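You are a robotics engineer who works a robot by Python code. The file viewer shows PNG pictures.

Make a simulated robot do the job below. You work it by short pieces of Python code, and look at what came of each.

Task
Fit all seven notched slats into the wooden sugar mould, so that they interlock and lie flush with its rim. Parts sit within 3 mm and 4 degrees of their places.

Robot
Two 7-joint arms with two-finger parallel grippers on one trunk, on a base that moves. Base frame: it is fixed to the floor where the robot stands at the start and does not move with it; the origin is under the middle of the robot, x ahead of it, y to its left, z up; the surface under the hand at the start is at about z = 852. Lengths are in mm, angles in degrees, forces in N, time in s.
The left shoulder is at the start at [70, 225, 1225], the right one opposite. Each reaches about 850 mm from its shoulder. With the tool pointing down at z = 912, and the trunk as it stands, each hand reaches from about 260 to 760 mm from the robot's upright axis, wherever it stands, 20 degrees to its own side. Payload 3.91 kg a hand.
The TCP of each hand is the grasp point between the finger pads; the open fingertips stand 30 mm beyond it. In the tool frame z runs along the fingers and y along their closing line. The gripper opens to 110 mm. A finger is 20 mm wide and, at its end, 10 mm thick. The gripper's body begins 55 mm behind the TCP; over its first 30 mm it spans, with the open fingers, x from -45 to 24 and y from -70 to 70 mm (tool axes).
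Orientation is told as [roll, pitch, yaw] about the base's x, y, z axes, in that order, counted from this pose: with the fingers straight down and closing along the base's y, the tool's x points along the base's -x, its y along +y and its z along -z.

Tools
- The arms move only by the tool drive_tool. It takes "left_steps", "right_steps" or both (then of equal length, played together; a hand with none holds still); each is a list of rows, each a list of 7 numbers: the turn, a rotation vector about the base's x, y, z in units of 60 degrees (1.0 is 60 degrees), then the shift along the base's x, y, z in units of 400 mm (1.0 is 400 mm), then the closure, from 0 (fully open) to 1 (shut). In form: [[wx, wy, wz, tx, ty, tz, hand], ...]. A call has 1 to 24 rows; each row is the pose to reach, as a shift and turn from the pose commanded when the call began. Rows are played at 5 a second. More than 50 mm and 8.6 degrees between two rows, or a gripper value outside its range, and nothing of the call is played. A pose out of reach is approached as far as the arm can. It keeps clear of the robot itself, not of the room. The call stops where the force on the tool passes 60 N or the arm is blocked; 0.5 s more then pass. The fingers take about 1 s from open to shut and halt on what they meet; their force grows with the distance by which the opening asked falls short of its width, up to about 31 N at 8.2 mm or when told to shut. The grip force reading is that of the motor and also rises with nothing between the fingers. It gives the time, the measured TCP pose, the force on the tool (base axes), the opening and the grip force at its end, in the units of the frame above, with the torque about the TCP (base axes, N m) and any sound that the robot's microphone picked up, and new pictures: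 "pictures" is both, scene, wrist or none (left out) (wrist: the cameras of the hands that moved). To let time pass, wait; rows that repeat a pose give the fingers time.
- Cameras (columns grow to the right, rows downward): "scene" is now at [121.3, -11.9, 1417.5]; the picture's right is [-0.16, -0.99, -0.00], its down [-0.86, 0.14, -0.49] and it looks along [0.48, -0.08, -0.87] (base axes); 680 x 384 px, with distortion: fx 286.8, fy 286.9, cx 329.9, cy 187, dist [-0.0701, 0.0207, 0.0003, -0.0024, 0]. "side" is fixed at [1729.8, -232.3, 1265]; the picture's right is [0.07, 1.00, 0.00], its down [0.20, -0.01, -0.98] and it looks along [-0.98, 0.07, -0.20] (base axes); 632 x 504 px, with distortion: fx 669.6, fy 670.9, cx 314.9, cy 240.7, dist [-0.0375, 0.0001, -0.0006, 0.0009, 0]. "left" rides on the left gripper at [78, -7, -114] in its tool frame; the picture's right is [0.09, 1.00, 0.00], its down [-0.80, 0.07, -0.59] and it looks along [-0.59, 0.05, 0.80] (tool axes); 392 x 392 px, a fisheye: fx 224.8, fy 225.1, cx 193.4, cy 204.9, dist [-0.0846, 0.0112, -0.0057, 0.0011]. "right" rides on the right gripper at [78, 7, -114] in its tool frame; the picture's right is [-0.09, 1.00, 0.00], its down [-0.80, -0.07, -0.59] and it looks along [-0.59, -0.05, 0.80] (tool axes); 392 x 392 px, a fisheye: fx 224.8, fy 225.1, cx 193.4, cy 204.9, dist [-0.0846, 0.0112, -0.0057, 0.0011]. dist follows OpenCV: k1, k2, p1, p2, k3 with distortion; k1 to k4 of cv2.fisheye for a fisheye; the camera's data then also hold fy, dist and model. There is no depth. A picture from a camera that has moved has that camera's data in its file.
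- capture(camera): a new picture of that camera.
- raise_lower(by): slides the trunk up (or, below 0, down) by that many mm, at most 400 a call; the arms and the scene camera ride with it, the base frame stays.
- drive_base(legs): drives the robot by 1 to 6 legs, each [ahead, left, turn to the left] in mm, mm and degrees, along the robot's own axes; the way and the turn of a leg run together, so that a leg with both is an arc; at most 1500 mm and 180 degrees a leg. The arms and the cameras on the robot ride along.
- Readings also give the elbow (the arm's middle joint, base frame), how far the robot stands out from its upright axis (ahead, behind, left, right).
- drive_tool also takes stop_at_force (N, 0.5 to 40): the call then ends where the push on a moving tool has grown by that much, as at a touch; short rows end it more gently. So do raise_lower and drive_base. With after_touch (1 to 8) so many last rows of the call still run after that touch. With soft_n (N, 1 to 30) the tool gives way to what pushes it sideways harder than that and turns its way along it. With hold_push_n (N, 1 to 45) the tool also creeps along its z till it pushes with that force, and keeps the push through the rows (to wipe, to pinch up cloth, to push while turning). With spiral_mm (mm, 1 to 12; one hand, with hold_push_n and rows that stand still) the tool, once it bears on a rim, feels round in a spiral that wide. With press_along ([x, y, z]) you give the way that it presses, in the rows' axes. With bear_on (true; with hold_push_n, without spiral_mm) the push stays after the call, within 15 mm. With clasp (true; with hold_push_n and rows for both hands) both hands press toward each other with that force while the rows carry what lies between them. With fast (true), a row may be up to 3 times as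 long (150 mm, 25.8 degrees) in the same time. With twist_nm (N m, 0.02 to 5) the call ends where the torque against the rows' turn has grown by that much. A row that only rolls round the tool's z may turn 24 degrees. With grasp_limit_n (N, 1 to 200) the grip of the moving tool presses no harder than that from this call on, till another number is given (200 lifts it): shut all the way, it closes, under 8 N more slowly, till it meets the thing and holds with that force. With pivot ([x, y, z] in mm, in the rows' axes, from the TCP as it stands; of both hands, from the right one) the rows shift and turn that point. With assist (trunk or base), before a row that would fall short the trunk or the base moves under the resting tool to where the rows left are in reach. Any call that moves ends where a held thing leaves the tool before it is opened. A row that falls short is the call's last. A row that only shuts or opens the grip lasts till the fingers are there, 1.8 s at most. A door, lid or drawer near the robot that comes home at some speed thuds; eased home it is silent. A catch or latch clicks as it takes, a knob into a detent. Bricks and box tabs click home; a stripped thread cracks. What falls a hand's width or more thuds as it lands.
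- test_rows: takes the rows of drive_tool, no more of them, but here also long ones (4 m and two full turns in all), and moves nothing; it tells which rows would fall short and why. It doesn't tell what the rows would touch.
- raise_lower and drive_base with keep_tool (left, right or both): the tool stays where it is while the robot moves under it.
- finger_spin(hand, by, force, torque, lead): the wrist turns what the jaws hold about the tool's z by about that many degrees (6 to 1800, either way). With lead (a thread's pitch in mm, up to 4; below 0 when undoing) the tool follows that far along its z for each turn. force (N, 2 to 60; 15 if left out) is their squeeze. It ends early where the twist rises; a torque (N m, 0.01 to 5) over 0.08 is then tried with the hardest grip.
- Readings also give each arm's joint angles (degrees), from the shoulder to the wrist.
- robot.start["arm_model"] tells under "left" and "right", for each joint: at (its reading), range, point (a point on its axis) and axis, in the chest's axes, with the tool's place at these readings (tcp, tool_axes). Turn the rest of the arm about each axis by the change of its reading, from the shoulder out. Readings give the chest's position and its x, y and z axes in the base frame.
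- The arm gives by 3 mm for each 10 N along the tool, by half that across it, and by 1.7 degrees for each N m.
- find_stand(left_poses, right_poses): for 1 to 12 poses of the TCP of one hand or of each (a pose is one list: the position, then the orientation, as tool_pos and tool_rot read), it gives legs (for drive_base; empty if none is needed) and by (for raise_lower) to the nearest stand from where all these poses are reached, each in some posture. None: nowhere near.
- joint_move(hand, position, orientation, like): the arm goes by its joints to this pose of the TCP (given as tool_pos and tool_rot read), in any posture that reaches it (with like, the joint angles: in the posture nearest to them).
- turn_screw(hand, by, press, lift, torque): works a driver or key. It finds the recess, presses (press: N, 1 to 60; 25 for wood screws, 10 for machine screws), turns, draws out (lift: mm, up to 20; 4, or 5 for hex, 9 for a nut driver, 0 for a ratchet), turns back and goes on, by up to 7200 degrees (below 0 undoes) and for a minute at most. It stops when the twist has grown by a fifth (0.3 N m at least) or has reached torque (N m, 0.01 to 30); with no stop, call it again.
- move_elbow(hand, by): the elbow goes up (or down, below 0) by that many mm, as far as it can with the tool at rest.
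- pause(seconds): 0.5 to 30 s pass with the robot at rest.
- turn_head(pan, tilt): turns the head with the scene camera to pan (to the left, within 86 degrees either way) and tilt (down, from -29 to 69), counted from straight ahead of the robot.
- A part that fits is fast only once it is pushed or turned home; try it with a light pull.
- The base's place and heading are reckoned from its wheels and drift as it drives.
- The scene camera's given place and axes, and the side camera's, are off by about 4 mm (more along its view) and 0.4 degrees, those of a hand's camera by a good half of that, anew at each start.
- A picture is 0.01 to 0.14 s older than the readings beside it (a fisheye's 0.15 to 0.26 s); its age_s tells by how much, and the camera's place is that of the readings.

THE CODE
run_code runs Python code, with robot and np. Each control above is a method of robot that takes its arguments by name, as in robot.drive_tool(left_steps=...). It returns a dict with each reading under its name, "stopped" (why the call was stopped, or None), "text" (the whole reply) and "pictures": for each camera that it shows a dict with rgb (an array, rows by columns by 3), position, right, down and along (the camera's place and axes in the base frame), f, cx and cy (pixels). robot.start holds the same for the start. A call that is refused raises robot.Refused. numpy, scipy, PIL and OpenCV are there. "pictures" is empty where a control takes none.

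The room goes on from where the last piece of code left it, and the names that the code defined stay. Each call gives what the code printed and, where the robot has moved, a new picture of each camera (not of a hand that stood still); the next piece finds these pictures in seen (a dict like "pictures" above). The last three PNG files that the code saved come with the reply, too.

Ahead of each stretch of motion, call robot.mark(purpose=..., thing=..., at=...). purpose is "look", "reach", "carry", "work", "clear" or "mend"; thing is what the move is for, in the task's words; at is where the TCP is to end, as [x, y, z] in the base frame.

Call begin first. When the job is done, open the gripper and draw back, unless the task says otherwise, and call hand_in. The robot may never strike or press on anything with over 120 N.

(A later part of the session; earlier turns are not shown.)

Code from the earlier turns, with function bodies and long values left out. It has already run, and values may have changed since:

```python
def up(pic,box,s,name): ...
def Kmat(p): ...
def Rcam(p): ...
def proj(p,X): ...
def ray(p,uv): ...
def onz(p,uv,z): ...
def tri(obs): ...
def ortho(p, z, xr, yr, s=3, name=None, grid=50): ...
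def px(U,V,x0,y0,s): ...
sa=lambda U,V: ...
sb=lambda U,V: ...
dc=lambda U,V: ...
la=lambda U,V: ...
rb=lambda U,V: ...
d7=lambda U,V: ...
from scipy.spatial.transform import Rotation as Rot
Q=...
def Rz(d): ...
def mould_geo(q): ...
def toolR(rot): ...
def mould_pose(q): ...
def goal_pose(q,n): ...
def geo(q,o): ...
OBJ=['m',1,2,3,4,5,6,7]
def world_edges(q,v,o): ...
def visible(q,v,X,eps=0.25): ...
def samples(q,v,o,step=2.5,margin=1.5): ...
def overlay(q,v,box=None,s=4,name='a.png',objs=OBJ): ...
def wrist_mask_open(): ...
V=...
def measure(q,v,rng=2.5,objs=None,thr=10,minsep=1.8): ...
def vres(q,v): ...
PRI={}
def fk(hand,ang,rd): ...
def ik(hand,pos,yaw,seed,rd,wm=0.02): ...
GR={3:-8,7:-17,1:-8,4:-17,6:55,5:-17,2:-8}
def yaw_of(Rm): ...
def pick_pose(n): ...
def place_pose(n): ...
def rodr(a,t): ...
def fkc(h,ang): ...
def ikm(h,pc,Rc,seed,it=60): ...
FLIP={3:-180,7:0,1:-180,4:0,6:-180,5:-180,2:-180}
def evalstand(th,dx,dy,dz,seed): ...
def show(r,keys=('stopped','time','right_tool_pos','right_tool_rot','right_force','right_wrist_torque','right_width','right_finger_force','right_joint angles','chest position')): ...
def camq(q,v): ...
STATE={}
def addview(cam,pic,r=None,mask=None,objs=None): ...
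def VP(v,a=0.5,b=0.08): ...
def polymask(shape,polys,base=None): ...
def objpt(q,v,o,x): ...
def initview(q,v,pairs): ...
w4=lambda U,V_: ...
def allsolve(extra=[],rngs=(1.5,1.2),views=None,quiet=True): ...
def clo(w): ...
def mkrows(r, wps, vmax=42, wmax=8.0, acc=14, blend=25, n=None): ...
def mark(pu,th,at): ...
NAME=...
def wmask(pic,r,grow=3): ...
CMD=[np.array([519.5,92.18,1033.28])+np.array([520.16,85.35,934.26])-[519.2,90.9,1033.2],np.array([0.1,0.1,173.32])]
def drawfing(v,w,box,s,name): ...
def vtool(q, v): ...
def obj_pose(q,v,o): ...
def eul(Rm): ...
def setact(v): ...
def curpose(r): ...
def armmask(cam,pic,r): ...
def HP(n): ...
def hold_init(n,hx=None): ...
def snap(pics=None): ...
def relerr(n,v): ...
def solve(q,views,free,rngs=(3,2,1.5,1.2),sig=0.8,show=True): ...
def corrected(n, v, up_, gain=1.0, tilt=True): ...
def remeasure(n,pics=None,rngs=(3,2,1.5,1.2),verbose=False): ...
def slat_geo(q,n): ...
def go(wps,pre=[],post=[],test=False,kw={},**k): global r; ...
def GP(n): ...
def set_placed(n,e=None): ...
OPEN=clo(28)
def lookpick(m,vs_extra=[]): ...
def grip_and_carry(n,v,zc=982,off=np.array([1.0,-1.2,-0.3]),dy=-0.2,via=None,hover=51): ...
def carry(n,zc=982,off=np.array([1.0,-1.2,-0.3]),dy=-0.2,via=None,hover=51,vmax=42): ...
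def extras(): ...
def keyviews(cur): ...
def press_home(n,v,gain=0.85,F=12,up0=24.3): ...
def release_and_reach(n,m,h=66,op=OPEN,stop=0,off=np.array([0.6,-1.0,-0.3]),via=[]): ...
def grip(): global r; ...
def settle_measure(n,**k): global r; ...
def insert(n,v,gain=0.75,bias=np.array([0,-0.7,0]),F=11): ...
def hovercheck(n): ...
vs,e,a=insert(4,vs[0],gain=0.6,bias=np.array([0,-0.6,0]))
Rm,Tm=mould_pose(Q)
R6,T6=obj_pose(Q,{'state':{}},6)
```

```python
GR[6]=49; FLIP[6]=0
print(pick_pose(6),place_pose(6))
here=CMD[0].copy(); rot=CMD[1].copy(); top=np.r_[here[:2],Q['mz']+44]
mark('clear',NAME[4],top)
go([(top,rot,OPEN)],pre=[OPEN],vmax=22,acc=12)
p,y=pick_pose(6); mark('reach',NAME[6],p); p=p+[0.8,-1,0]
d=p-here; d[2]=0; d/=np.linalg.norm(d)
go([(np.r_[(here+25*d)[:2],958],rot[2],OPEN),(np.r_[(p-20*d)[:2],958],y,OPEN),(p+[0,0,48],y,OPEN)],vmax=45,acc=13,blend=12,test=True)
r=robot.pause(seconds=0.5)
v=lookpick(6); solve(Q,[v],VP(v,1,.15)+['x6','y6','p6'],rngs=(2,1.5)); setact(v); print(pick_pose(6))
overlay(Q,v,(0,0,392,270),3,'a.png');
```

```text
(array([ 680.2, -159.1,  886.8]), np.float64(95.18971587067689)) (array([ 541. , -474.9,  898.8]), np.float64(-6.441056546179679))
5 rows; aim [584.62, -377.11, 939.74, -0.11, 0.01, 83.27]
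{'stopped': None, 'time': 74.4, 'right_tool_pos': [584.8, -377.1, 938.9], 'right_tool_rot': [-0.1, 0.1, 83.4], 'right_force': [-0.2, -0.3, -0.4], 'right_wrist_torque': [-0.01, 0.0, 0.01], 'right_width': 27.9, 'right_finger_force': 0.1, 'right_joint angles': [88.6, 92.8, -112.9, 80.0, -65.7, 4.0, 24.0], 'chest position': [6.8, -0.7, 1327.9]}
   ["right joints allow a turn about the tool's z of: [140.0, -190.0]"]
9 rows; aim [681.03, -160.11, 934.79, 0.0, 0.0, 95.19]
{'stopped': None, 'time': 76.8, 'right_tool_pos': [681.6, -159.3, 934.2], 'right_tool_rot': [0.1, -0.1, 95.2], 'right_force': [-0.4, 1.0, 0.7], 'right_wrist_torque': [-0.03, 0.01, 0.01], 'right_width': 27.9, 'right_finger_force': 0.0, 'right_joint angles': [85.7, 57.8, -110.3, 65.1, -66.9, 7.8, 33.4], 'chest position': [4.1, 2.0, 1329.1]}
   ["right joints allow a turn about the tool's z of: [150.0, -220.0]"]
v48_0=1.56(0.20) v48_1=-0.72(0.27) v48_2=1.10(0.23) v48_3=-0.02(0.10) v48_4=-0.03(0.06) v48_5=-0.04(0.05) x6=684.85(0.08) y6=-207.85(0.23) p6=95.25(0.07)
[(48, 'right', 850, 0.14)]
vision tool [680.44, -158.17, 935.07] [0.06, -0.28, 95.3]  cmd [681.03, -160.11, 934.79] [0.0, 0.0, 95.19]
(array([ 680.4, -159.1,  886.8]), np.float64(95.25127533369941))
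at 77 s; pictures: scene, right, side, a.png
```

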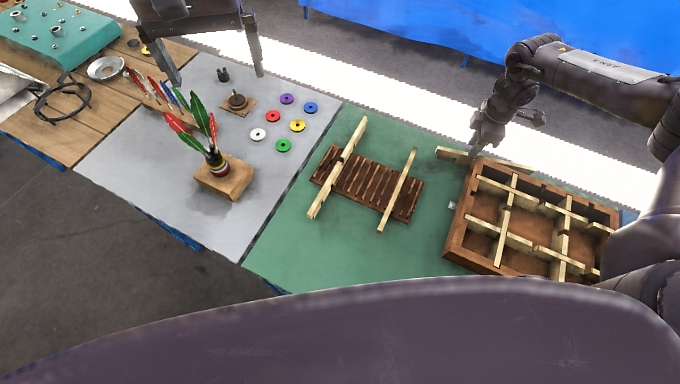

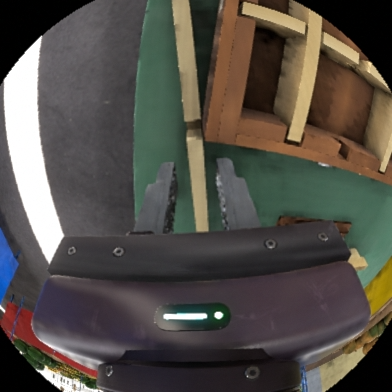

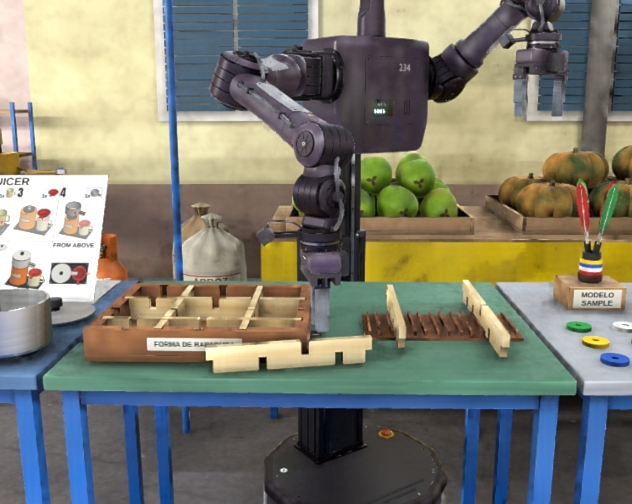

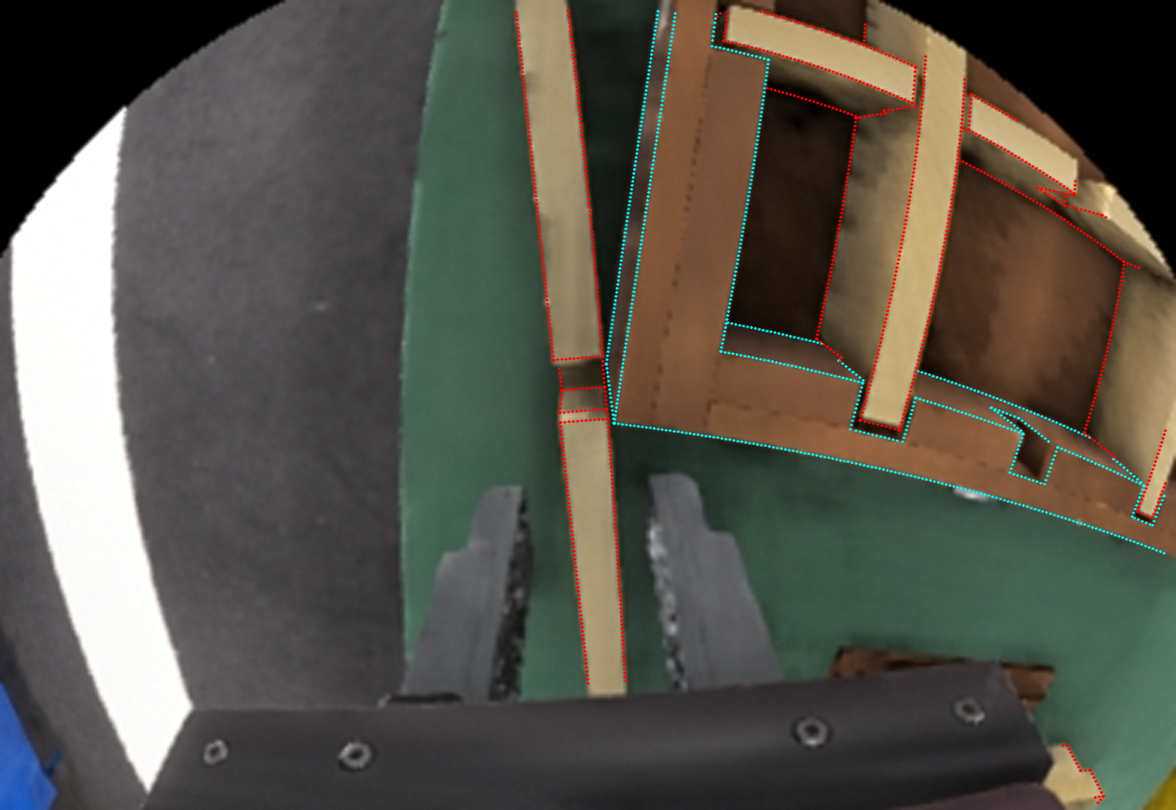

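```python
def eul(Rm):
    e=Rot.from_matrix(Rm).as_euler('xyz',degrees=True); e[2]=(e[2]-CMD[1][2]+180)%360-180+CMD[1][2]; return e
p,y=pick_pose(6)
pc=np.array([681.6,-160.3,884.5]); mark('reach',NAME[6],pc)
go([(pc,95.17,OPEN)],vmax=13,acc=7,post=[1.0])
if r['stopped'] is None and 9<r['right_width']<14:
    g,gy=place_pose(6); mark('carry',NAME[6],g); g=g+[1.5,-1.6,-2.3]; gy-=0.15
    go([(pc+[3,0,15],95.17,1),(pc+[5,0,62],95.17,1),(np.array([684,-160.3,984]),95.17,1),(np.r_[g[:2],984],gy,1),(g+[0,0,53],gy,1)],vmax=38,acc=9,blend=18,test=True)
    hold_init(6); Q['hx6']=-49.8; PRI['hx6']=(-49.8,1.5); Q['hz6']=-1; PRI['hz6']=(-1,1.5); PRI['ht6']=(0,1.5)
    vs,e,a=hovercheck(6)
```

```text
7 rows; aim [681.6, -160.3, 884.5, 0.0, 0.0, 95.17]
{'stopped': None, 'time': 79.6, 'right_tool_pos': [681.4, -159.6, 883.8], 'right_tool_rot': [0.2, -0.2, 95.2], 'right_force': [-0.1, -0.6, -0.2], 'right_wrist_torque': [0.0, 0.0, -0.05], 'right_width': 11.6, 'right_finger_force': 31.2, 'right_joint angles': [78.7, 53.8, -110.4, 58.6, -60.8, 9.1, 32.5], 'chest position': [4.4, 2.1, 1329.1]}
   ["right joints allow a turn about the tool's z of: [150.0, -220.0]"]
20 rows; aim [542.48, -476.51, 949.52, 0.0, 0.0, -6.59]
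{'stopped': None, 'time': 84.1, 'right_tool_pos': [543.0, -477.3, 949.3], 'right_tool_rot': [-0.2, 0.1, -6.5], 'right_force': [0.2, -0.8, -1.0], 'right_wrist_torque': [0.0, -0.03, 0.02], 'right_width': 11.6, 'right_finger_force': 31.3, 'right_joint angles': [87.7, 102.6, -111.4, 74.2, -67.1, 6.5, 98.6], 'chest position': [4.7, -0.7, 1328.3]}
   ["right joints allow a turn about the tool's z of: [80.0, -280.0]"]
[0.8, -0.1, -0.9] [-0.03, -0.05, -0.02]
hx6=-49.31 hy6=0.14 hz6=-0.68 hr6=-0.02 ht6=0.03 hp6=-0.08 [(1239, 0.14), (941, 0.11), (988, 0.14)]
slat 6 vs place: along,across,up [0.58, -0.22, 54.12] roll,pitch,yaw [-0.33, 0.04, 0.01]
vision tool [541.83, -475.25, 950.6] [-0.35, 0.01, -6.35]  cmd [542.48, -476.51, 949.52] [0.0, 0.0, -6.59]
{3: [0.07, -0.3, 0.07, 0.06, -0.18], 7: [0.01, -0.06, 0.32, -0.05, 0.05], 1: [-0.26, 0.05, 0.3, -0.01, -0.11], 4: [-0.83, 0.37, 0.24, 0.07, -0.11]}
slat 6 vs place: along,across,up [0.49, -0.48, 53.99] roll,pitch,yaw [-0.19, 0.01, 0.03]
at 85 s; pictures: scene, right, side, a.png, c.png
```

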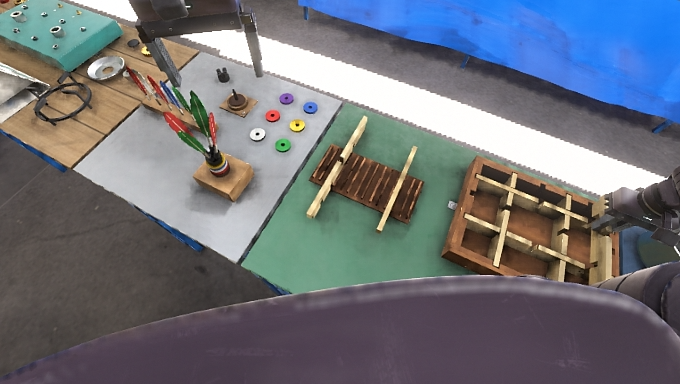

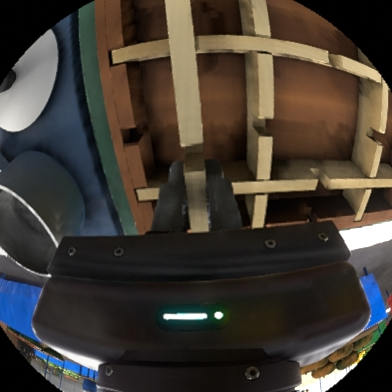

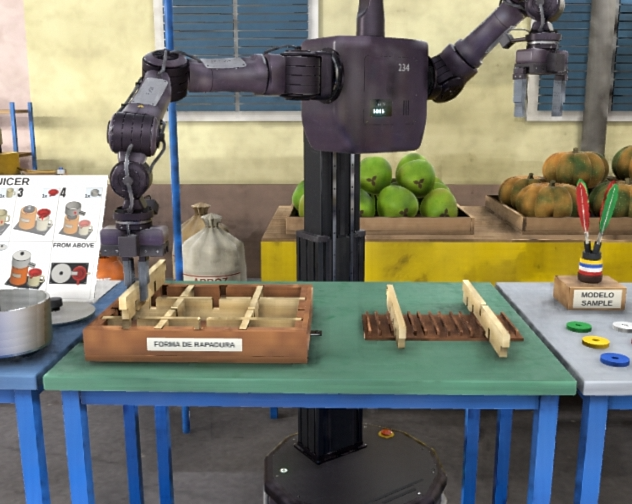

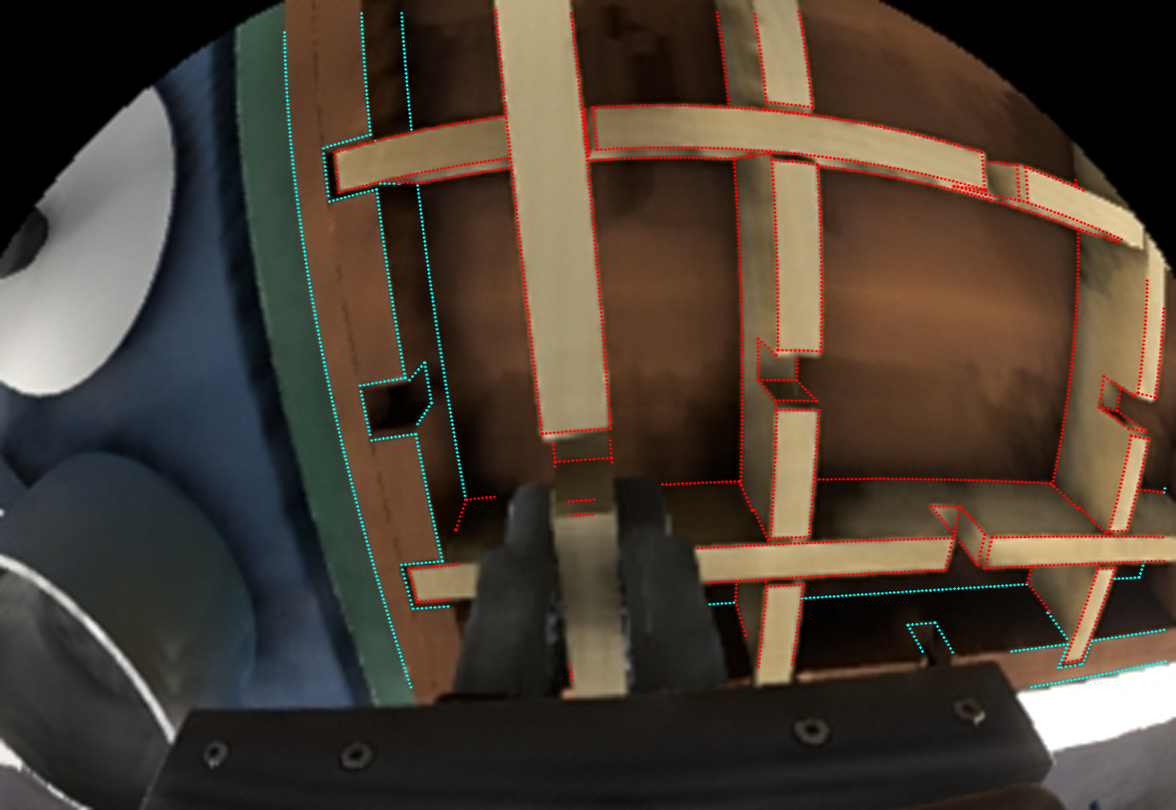

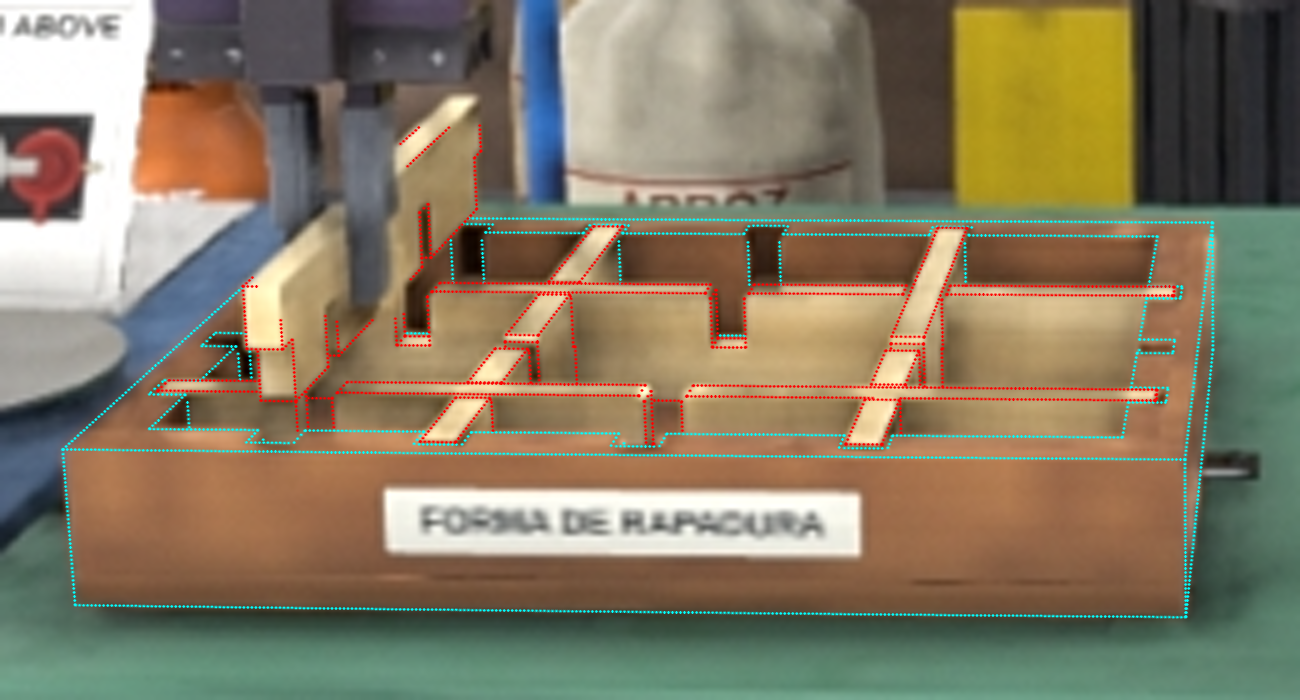

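```python
vs,e,a=insert(6,vs[0],gain=0.7,bias=np.array([-0.15,-0.7,0]))
```

```text
18 rows; aim [542.03, -476.88, 892.04, 0.13, -0.01, -6.61]
{'stopped': "stopped in row 18 (right hand): the force on the tool changed by as much as was asked; the commanded pose now lies on the row's line, as far along as the tool got", 'time': 89.0, 'right_tool_pos': [543.5, -476.1, 896.2], 'right_tool_rot': [-0.1, 0.0, -6.4], 'right_force': [-0.4, 1.8, 1.1], 'right_wrist_torque': [0.0, -0.1, -0.03], 'right_width': 11.6, 'right_finger_force': 31.2, 'right_joint angles': [83.1, 96.6, -121.2, 70.6, -53.7, 12.5, 103.6], 'chest position': [5.3, 0.2, 1328.0]}
   ["right joints allow a turn about the tool's z of: [70.0, -280.0]", "stopped in row 18 (right hand): the force on the tool changed by as much as was asked; the commanded pose now lies on the row's line, as far along as the tool got"]
hx6=-49.46 hy6=0.14 hz6=-0.37 hr6=-0.00 ht6=0.02 hp6=-0.06 [(1118, 0.12), (871, 0.09), (898, 0.12)]
slat 6 vs place: along,across,up [0.7, -0.48, 0.2] roll,pitch,yaw [-0.09, 0.03, 0.06]
vision tool [542.07, -475.54, 896.38] [-0.13, 0.01, -6.32]  cmd [542.03, -476.88, 895.87] [0.13, -0.01, -6.61]
at 89 s; pictures: scene, right, side
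```

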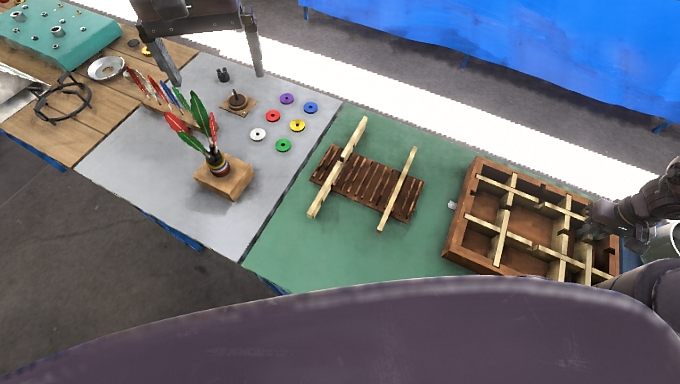

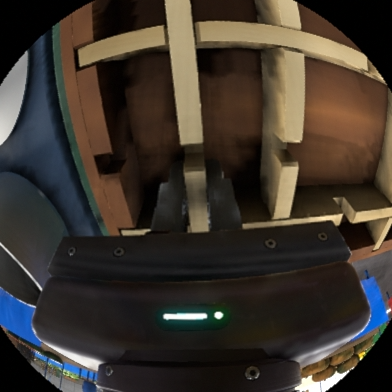

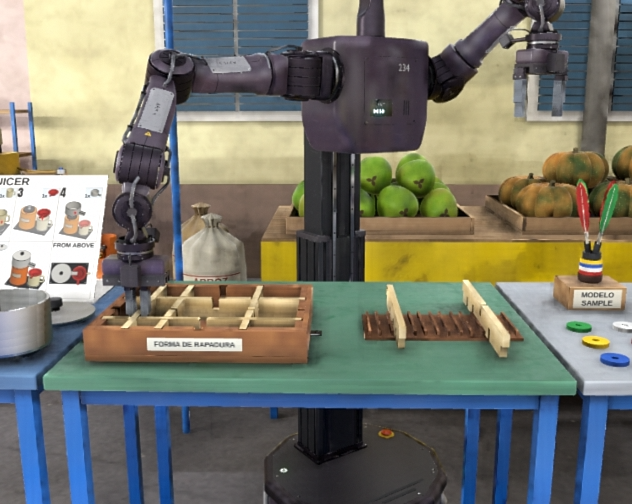

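```python
set_placed(6,e)
here=CMD[0].copy(); rot=CMD[1].copy(); top=np.r_[here[:2],Q['mz']+44]
p,y=pick_pose(5); print(p,y,place_pose(5)); p=p+[0.5,-1.3,-0.3]; y-=0.1
d=p-here; d[2]=0; d/=np.linalg.norm(d)
end=np.r_[(here+25*d)[:2],960]
mark('clear',NAME[6],end)
go([(top,rot,OPEN),(end,rot[2]+7,OPEN)],pre=[OPEN],vmax=24,acc=12,blend=6,test=True)
mark('reach',NAME[5],p)
go([(np.r_[(p-15*d)[:2],960],y-3,OPEN),(p+[0,0,46],y,OPEN)],vmax=45,wmax=8.4,acc=20,blend=12,test=True)
go([(p,y,OPEN)],vmax=15,acc=8)
v=lookpick(5); solve(Q,[v],VP(v,1,.15),rngs=(2,1.5)); setact(v); print(pick_pose(5)); v['skip']=True
```

```text
[512.6 171.8 892.6] 173.54347310341674 (array([ 527.9, -369.2,  898.7]), np.float64(263.5589418447546))
6 rows; aim [540.91, -451.91, 960.0, -0.0, 0.0, 0.39]
{'stopped': None, 'time': 91.2, 'right_tool_pos': [541.3, -451.4, 959.1], 'right_tool_rot': [-0.2, 0.1, 0.4], 'right_force': [-0.4, 0.4, 0.0], 'right_wrist_torque': [0.02, 0.0, 0.0], 'right_width': 27.9, 'right_finger_force': 0.0, 'right_joint angles': [84.9, 104.1, -106.9, 80.6, -68.5, 4.6, 96.1], 'chest position': [5.4, -0.2, 1328.0]}
   ["right joints allow a turn about the tool's z of: [80.0, -270.0]"]
23 rows; aim [513.14, 170.54, 938.31, 0.0, 0.0, 173.44]
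{'stopped': None, 'time': 96.3, 'right_tool_pos': [513.8, 170.3, 937.2], 'right_tool_rot': [-0.1, 0.0, 173.4], 'right_force': [0.2, -0.1, 0.3], 'right_wrist_torque': [0.03, -0.01, -0.02], 'right_width': 27.9, 'right_finger_force': 0.1, 'right_joint angles': [86.7, 20.2, -109.4, 76.1, -69.1, 1.5, 2.6], 'chest position': [5.7, 2.1, 1328.4]}
   ["right joints allow a turn about the tool's z of: [180.0, -190.0]"]
5 rows; aim [513.14, 170.54, 892.31, 0.0, 0.0, 173.44]
{'stopped': None, 'time': 98.3, 'right_tool_pos': [513.5, 169.3, 892.4], 'right_tool_rot': [-0.1, 0.0, 173.3], 'right_force': [0.0, 0.4, -1.1], 'right_wrist_torque': [-0.02, -0.01, -0.01], 'right_width': 27.9, 'right_finger_force': 0.0, 'right_joint angles': [81.7, 18.0, -111.3, 70.4, -64.7, 0.1, 0.0], 'chest position': [5.7, 2.4, 1328.4]}
   ["right joints allow a turn about the tool's z of: [190.0, -190.0]"]
v55_0=-2.07(0.20) v55_1=0.67(0.27) v55_2=0.97(0.33) v55_3=-0.09(0.11) v55_4=-0.07(0.09) v55_5=-0.11(0.07)
[(55, 'right', 318, 0.14)]
vision tool [512.14, 171.8, 891.61] [-0.22, -0.12, 173.42]  cmd [513.14, 170.54, 892.31] [0.0, 0.0, 173.44]
(array([512.3, 171.1, 892.6]), np.float64(173.54347310341674))
at 98 s; pictures: scene, right, side
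```

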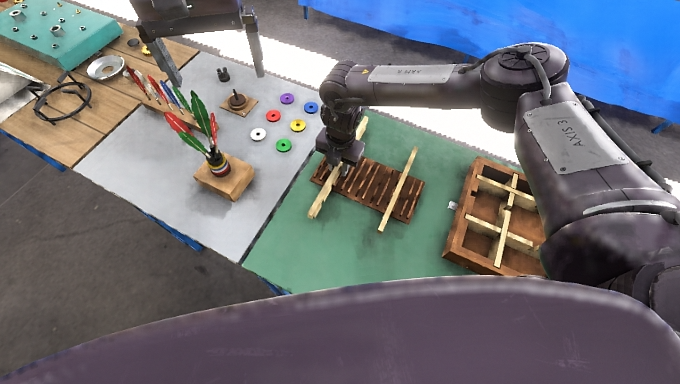

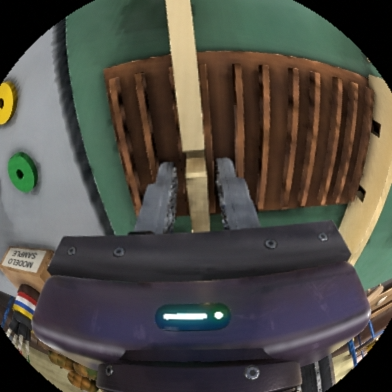

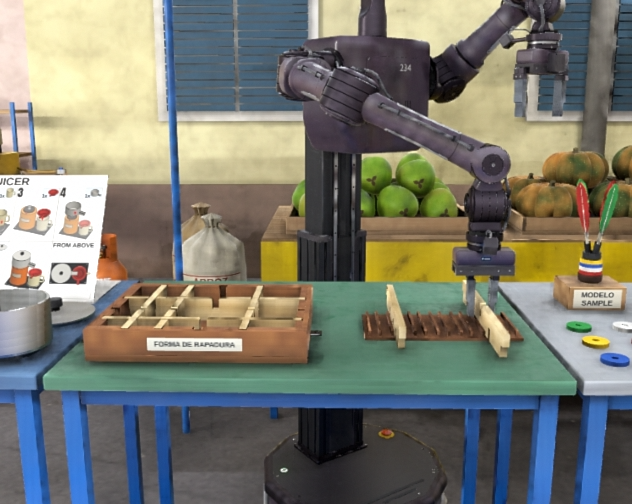

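```python
if grip() and carry(5,off=np.array([0.7,-1.5,-0.6]),dy=-0.05,hover=50,zc=986):
    vs,e,a=hovercheck(5)
```

```text
{'stopped': None, 'time': 99.3, 'right_tool_pos': [512.7, 169.9, 890.8], 'right_tool_rot': [-0.1, 0.0, 173.4], 'right_force': [-0.1, 0.5, -0.7], 'right_wrist_torque': [-0.04, 0.0, -0.01], 'right_width': 11.5, 'right_finger_force': 31.2, 'right_joint angles': [81.7, 18.0, -111.3, 70.5, -64.7, 0.1, 0.0], 'chest position': [5.6, 2.5, 1328.4]}
   ["right joints allow a turn about the tool's z of: [190.0, -190.0]"]
20 rows; aim [528.6, -370.69, 948.15, 0.0, 0.0, 263.51]
{'stopped': None, 'time': 104.4, 'right_tool_pos': [530.3, -370.2, 948.0], 'right_tool_rot': [-0.2, 0.1, -96.5], 'right_force': [-0.3, -0.2, -1.1], 'right_wrist_torque': [-0.01, 0.02, -0.01], 'right_width': 11.5, 'right_finger_force': 30.7, 'right_joint angles': [87.7, 103.1, -110.4, 94.1, -67.2, -1.0, -153.5], 'chest position': [5.1, -0.7, 1328.8]}
   ["right joints allow a turn about the tool's z of: [330.0, -20.0]"]
[0.1, 0.8, -1.6] [-0.01, -0.01, 0.03]
hx5=-17.23 hy5=0.15 hz5=-2.22 hr5=0.01 ht5=0.10 hp5=179.93 [(1481, 0.12), (737, 0.1), (840, 0.16)]
slat 5 vs place: along,across,up [-0.22, -0.14, 49.73] roll,pitch,yaw [0.13, 0.03, -0.03]
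vision tool [527.86, -369.6, 947.67] [-0.11, 0.03, 263.6]  cmd [528.6, -370.69, 948.15] [0.0, 0.0, 263.51]
{3: [-0.15, -0.16, 0.15, -0.18, -0.12], 7: [-0.0, -0.06, 0.17, -0.02, 0.02], 1: [-0.14, -0.19, -0.05, -0.08, -0.14], 4: [-0.39, 0.34, 0.43, -0.01, 0.03], 6: [0.06, -0.15, 0.41, -0.02, -0.02]}
slat 5 vs place: along,across,up [-0.3, -0.15, 49.72] roll,pitch,yaw [0.11, 0.03, -0.04]
at 105 s; pictures: scene, right, side, a.png, c.png
```

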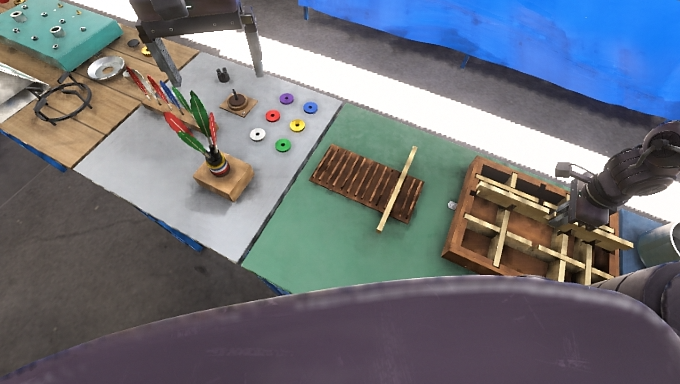

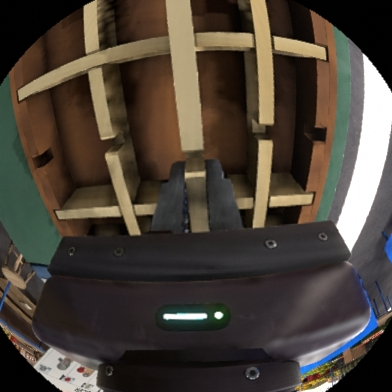

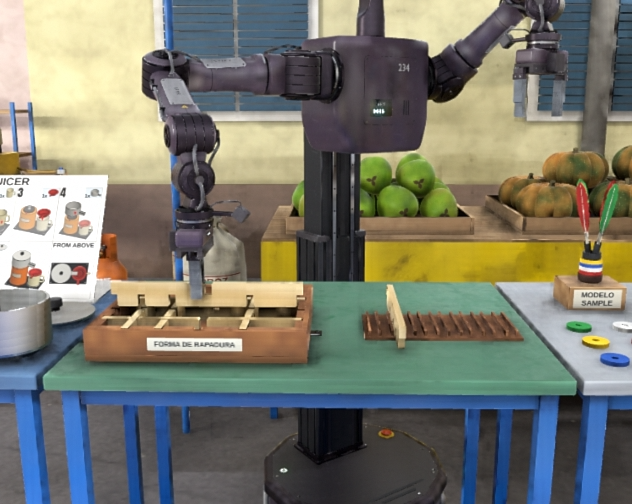

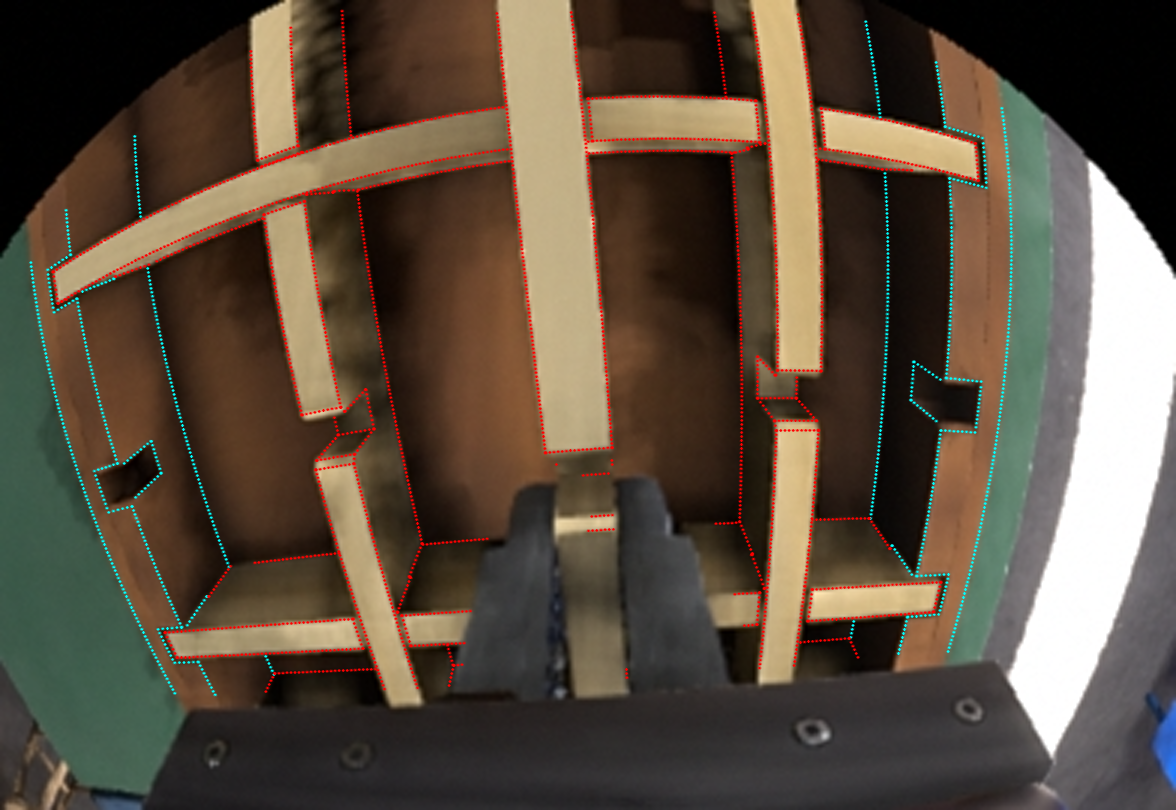

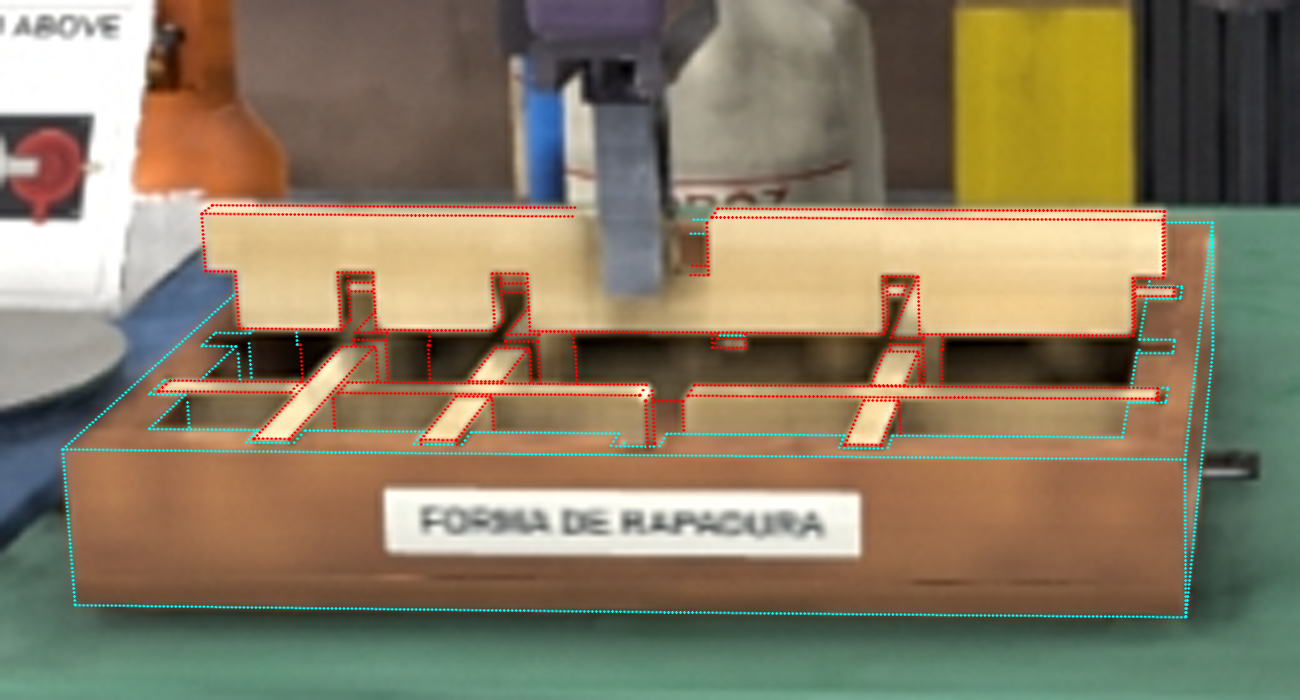

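```python
vs,e,a=insert(5,vs[0],gain=0.6,bias=np.array([0,-0.7,0]))
```

```text
16 rows; aim [528.53, -371.22, 894.92, 0.07, 0.02, 263.54]
{'stopped': None, 'time': 108.3, 'right_tool_pos': [529.1, -370.3, 898.0], 'right_tool_rot': [0.2, 0.2, -96.4], 'right_force': [1.4, -1.6, 8.8], 'right_wrist_torque': [-0.05, 0.06, 0.02], 'right_width': 11.5, 'right_finger_force': 31.4, 'right_joint angles': [82.8, 97.9, -116.9, 90.0, -55.7, 0.9, -152.1], 'chest position': [4.5, -0.2, 1329.2]}
   ["right joints allow a turn about the tool's z of: [330.0, -20.0]"]
hx5=-17.13 hy5=0.16 hz5=-2.38 hr5=0.00 ht5=0.04 hp5=179.94 [(1280, 0.11), (646, 0.09), (932, 0.12)]
slat 5 vs place: along,across,up [-0.27, -0.22, 0.22] roll,pitch,yaw [0.1, 0.01, -0.03]
vision tool [527.93, -369.6, 898.34] [-0.09, -0.01, 263.59]  cmd [528.53, -371.22, 894.92] [0.07, 0.02, 263.54]
at 108 s; pictures: scene, right, side
```

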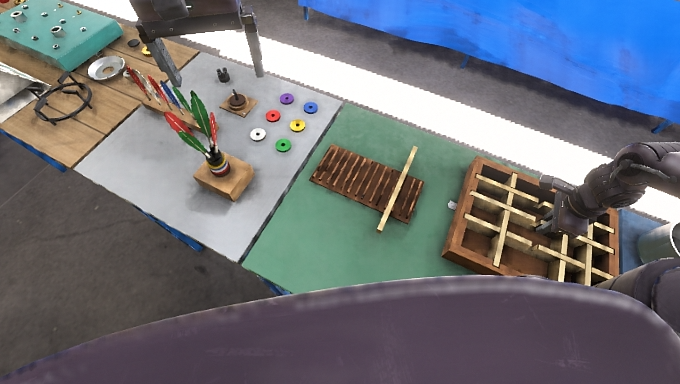

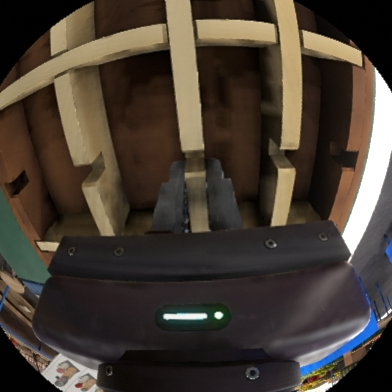

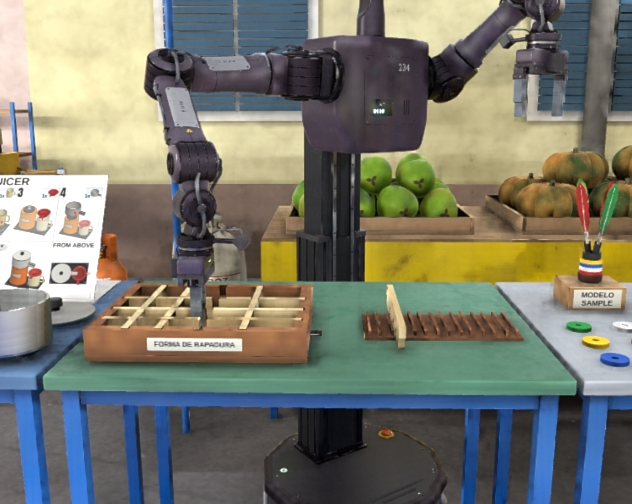

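```python
set_placed(5,e)
_geo=geo; _obj_pose2=obj_pose
def geo(q,o):
    if o!='k': return _geo(q,o)
    a,b=q['ka'],q['kb']; c=[(a,b,0),(a,-b,0),(-a,-b,0),(-a,b,0)]
    return np.array([[c[i],c[(i+1)%4]] for i in range(4)],float),np.array([[(-a,-b,-5),(a,b,-0.5)]],float)
def obj_pose(q,v,o):
    if o=='k': return Rz(q['kp']),np.array([q['kx'],q['ky'],q['kz']])
    return _obj_pose2(q,v,o)
OBJ.append('k'); Q.update(kx=519.9,ky=86.6,kp=-6.5,kz=846.0,ka=66.,kb=146.)
for u in (V[4],V[7]):
    if u is V[4]: pts=[w4(140,350),w4(205,672),w4(650,271),w4(650,641)]
    else: pts=[px(58,420,40,0,4),px(188,836,40,0,4),px(780,285,40,0,4),px(880,797,40,0,4)]
    print((onz(camq(Q,u),pts,846.)-[Q['kx'],Q['ky'],846])@Rz(Q['kp']))
release_and_reach(5,2)
if r['stopped'] is None: print(grip())
```

```text
[[ 67.2 142.8   0. ]
 [-66.1 143.4   0. ]
 [ 70.1 -33.6   0. ]
 [-68.4 -29.    0. ]]
[[ 69.5 142.9   0. ]
 [-67.1 142.4   0. ]
 [ 70.  -39.    0. ]
 [-69.6 -66.2   0. ]]
5 rows; aim [528.53, -371.22, 939.74, 0.07, 0.02, 263.54]
{'stopped': None, 'time': 111.0, 'right_tool_pos': [527.8, -371.8, 938.7], 'right_tool_rot': [0.3, 0.1, -96.3], 'right_force': [0.0, 1.3, -0.3], 'right_wrist_torque': [0.0, -0.03, 0.02], 'right_width': 27.6, 'right_finger_force': 0.1, 'right_joint angles': [84.2, 102.7, -109.5, 94.2, -64.4, -0.7, -153.1], 'chest position': [4.3, -1.1, 1328.6]}
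   ["right joints allow a turn about the tool's z of: [330.0, -20.0]"]
{'stopped': None, 'time': 115.3, 'right_tool_pos': [508.3, 3.2, 892.4], 'right_tool_rot': [0.1, 0.2, 173.3], 'right_force': [0.7, -0.3, 0.4], 'right_wrist_torque': [0.0, 0.0, 0.05], 'right_width': 27.6, 'right_finger_force': 0.1, 'right_joint angles': [77.9, 49.9, -106.7, 97.1, -65.0, -11.2, -8.0], 'chest position': [5.3, 1.6, 1329.4]}
   ["right joints allow a turn about the tool's z of: [190.0, -170.0]"]
20 [array([507.2,   2.5, 892.5]), array([  0. ,   0. , 173.4])]
{'stopped': None, 'time': 116.1, 'right_tool_pos': [508.6, 2.8, 892.5], 'right_tool_rot': [0.1, 0.1, 173.3], 'right_force': [-0.1, 0.0, -0.8], 'right_wrist_torque': [0.04, -0.01, 0.02], 'right_width': 11.5, 'right_finger_force': 30.7, 'right_joint angles': [77.9, 49.9, -106.7, 97.1, -64.9, -11.0, -8.2], 'chest position': [5.2, 1.6, 1329.4]}
   ["right joints allow a turn about the tool's z of: [190.0, -170.0]"]
True
at 116 s; pictures: scene, right, side
```

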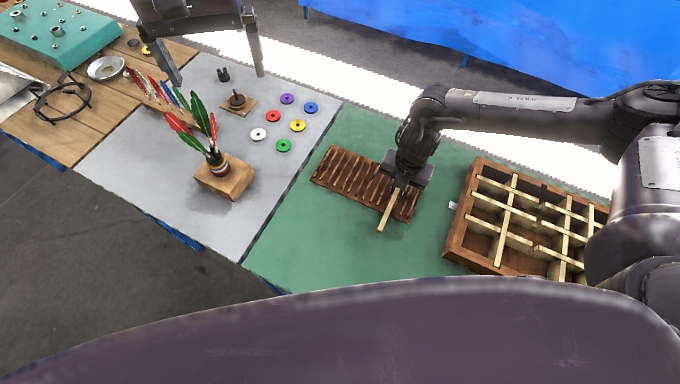

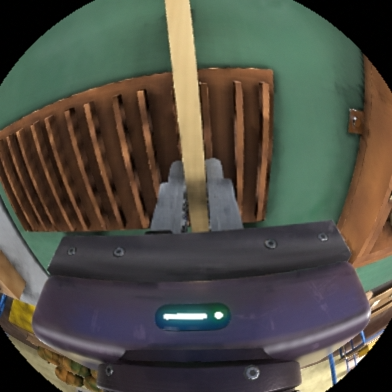

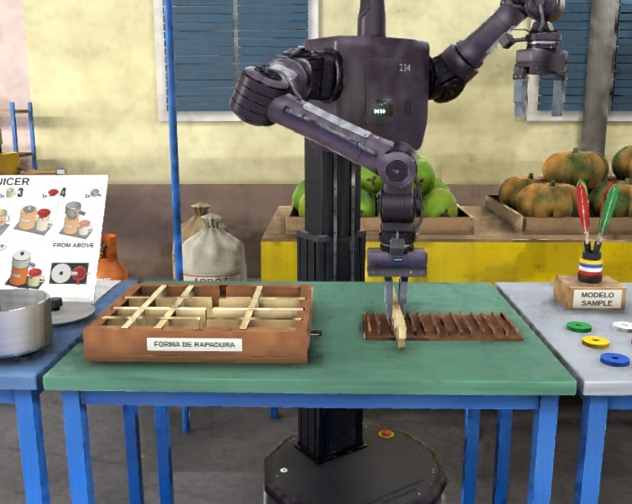

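```python
Q.update(ka=69.5,kb=143.)
KP=['kx','ky','kp','kz','ka','kb']
ref=[V[0],V[2],V[4],V[5],V[7]]
solve(Q,ref,KP,rngs=(3,2,1.5,1.2))
solve(Q,[V[0],V[2],V[3],V[4],V[5],V[7],V[8]],['x2','y2','p2','z2'],rngs=(1.5,1.2))
vg=addview('right',seen['right'],r,wmask(seen['right'],r),objs=['m','k'])
solve(Q,[vg],VP(vg,1,.15),rngs=(4,3,2,1.5,1.2)); setact(vg)
Rt,T=vtool(Q,vg); R2,T2=obj_pose(Q,{'state':{}},2); h2=Rt.T@(T2-T); print(h2.round(2).tolist())
overlay(Q,vg,(0,0,392,270),3,'a.png');overlay(Q,V[7],(0,0,392,270),3,'b.png');
```

```text
kx=519.81(0.18) ky=85.11(0.28) kp=-6.21(0.11) kz=843.61(0.45) ka=70.36(0.19) kb=143.24(0.29)
[(0, 'scene', 1640, 0.14), (2, 'left', 1157, 0.18), (4, 'right', 1245, 0.19), (5, 'scene', 1045, 0.11), (7, 'right', 1313, 0.16)]
x2=510.53(0.12) y2=3.10(0.07) p2=-6.49(0.04) z2=889.80(0.14)
[(0, 'scene', 1640, 0.13), (2, 'left', 1157, 0.18), (3, 'right', 1101, 0.13), (4, 'right', 1247, 0.19), (5, 'scene', 1045, 0.11), (7, 'right', 1314, 0.16), (8, 'right', 918, 0.18)]
v62_0=2.29(0.30) v62_1=-1.55(0.46) v62_2=0.50(0.24) v62_3=0.02(0.12) v62_4=-0.13(0.08) v62_5=-0.34(0.07)
[(62, 'right', 256, 0.26)]
vision tool [506.99, 0.3, 890.89] [-0.21, 0.01, 173.61]  cmd [507.18, 2.55, 892.51] [0.0, 0.0, 173.41]
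[-3.21, -3.17, -1.1]
at 116 s; pictures: a.png, b.png
```

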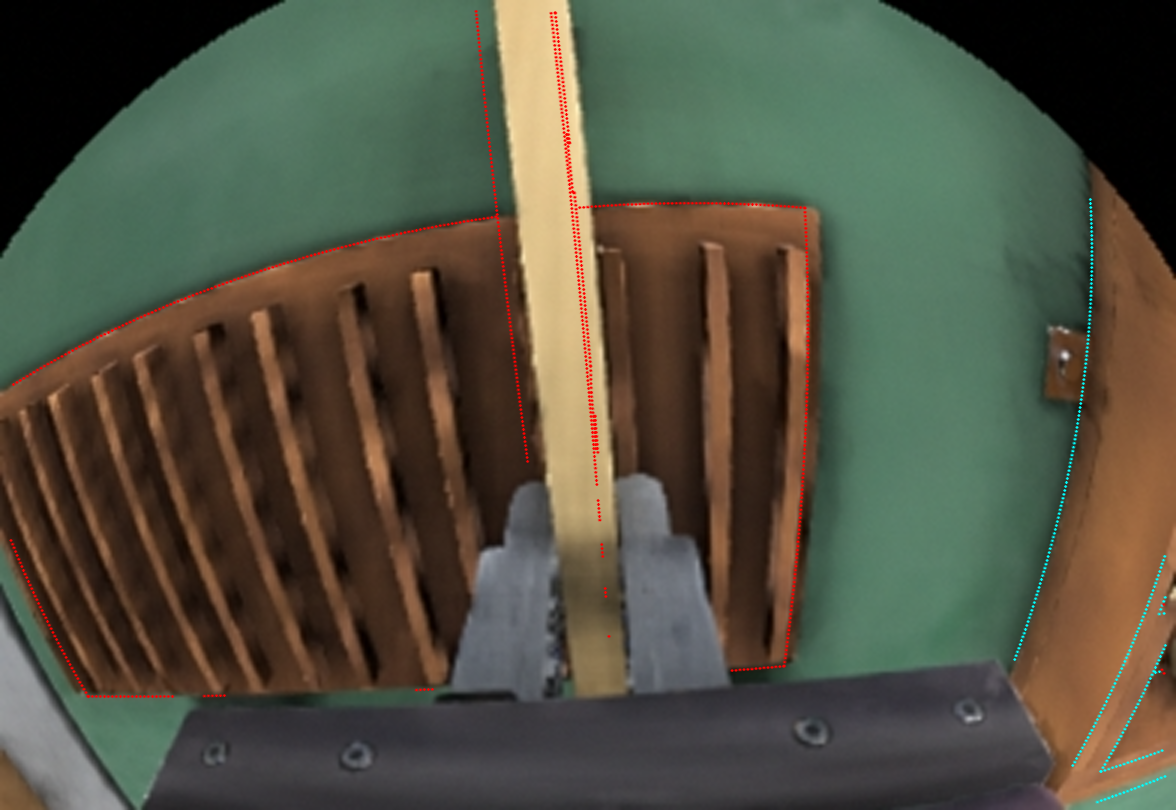

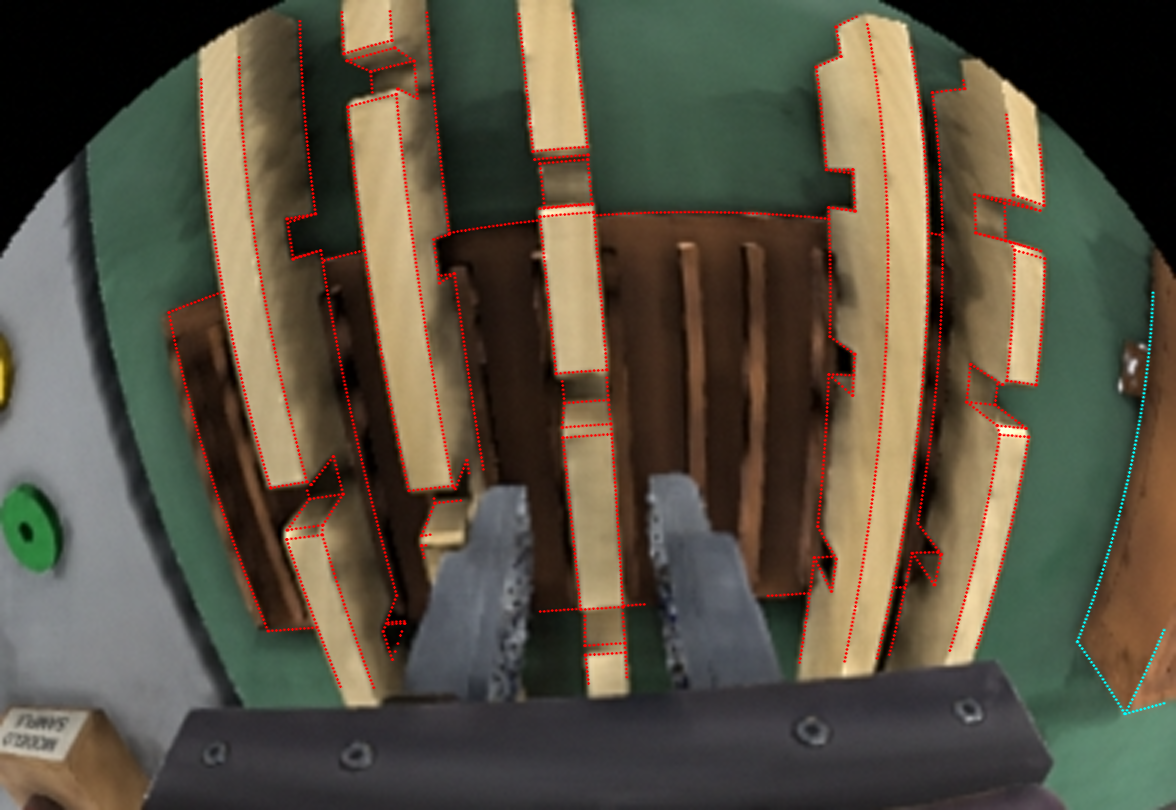

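```python
for k in VP(vg,1,.12): Q[k]=0.
vg['objs']=['m',2]; solve(Q,[vg],VP(vg,1,.12),rngs=(3,2),show=False)
vg['objs']=['m','k',2]
solve(Q,[vg,V[7],V[8],V[4]],VP(vg,1,.12)+KP,rngs=(2,1.5,1.2)); setact(vg)
Rt,T=vtool(Q,vg); h2=Rt.T@(T2-T); print(h2.round(2).tolist())
overlay(Q,vg,(0,0,392,270),3,'b.png')
if carry(2,off=np.array([0.9+(4+h2[0]),-1.4,-0.6]),dy=-0.05,hover=50):
    Q['hx2']=float(h2[0]); PRI['hx2']=(float(h2[0]),0.4)
    vs,e,a=hovercheck(2)
```

```text
v62_0=-1.29(0.17) v62_1=-0.38(0.37) v62_2=0.01(0.28) v62_3=0.00(0.10) v62_4=-0.01(0.07) v62_5=-0.04(0.06) kx=518.62(0.55) ky=85.27(0.32) kp=-6.42(0.08) kz=841.17(1.42) ka=71.32(0.55) kb=144.94(0.74)
[(62, 'right', 433, 0.15), (7, 'right', 1317, 0.16), (8, 'right', 918, 0.18), (4, 'right', 1242, 0.19)]
vision tool [506.99, 3.64, 891.99] [0.06, -0.03, 173.43]  cmd [507.18, 2.55, 892.51] [0.0, 0.0, 173.41]
[-3.59, 0.14, -2.19]
15 rows; aim [503.56, -347.01, 948.13, 0.0, 0.0, 173.51]
{'stopped': None, 'time': 119.4, 'right_tool_pos': [504.8, -347.0, 946.8], 'right_tool_rot': [0.1, 0.1, 173.4], 'right_force': [-0.1, -0.3, -2.1], 'right_wrist_torque': [-0.01, 0.01, 0.0], 'right_width': 11.5, 'right_finger_force': 31.2, 'right_joint angles': [87.3, 106.0, -110.5, 102.3, -67.1, -4.2, -58.7], 'chest position': [5.4, -0.4, 1329.6]}
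   ["right joints allow a turn about the tool's z of: [230.0, -110.0]"]
[0.1, -0.3, -0.7] [0.05, 0.02, -0.01]
hx2=-3.53 hy2=0.09 hz2=-2.85 hr2=0.02 ht2=-0.03 hp2=179.99 [(2162, 0.15), (726, 0.13), (1035, 0.15)]
slat 2 vs place: along,across,up [-0.28, -0.49, 49.01] roll,pitch,yaw [0.04, 0.07, -0.22]
vision tool [502.39, -345.99, 947.59] [0.02, -0.09, 173.35]  cmd [503.56, -347.01, 948.13] [0.0, 0.0, 173.51]
{3: [0.11, -0.04, 0.24, -0.08, -0.15], 7: [0.23, -0.26, 0.21, -0.01, 0.04], 1: [-0.11, 0.06, 0.38, 0.21, -0.18], 4: [-0.36, -0.04, 0.19, 0.08, 0.12], 6: [0.4, -0.1, 0.43, 0.01, 0.03], 5: [-0.07, -0.42, 0.15, 0.0, -0.0]}
slat 2 vs place: along,across,up [0.13, -0.29, 49.2] roll,pitch,yaw [-0.0, 0.11, -0.2]
at 120 s; pictures: scene, right, side, b.png, a.png, c.png
```

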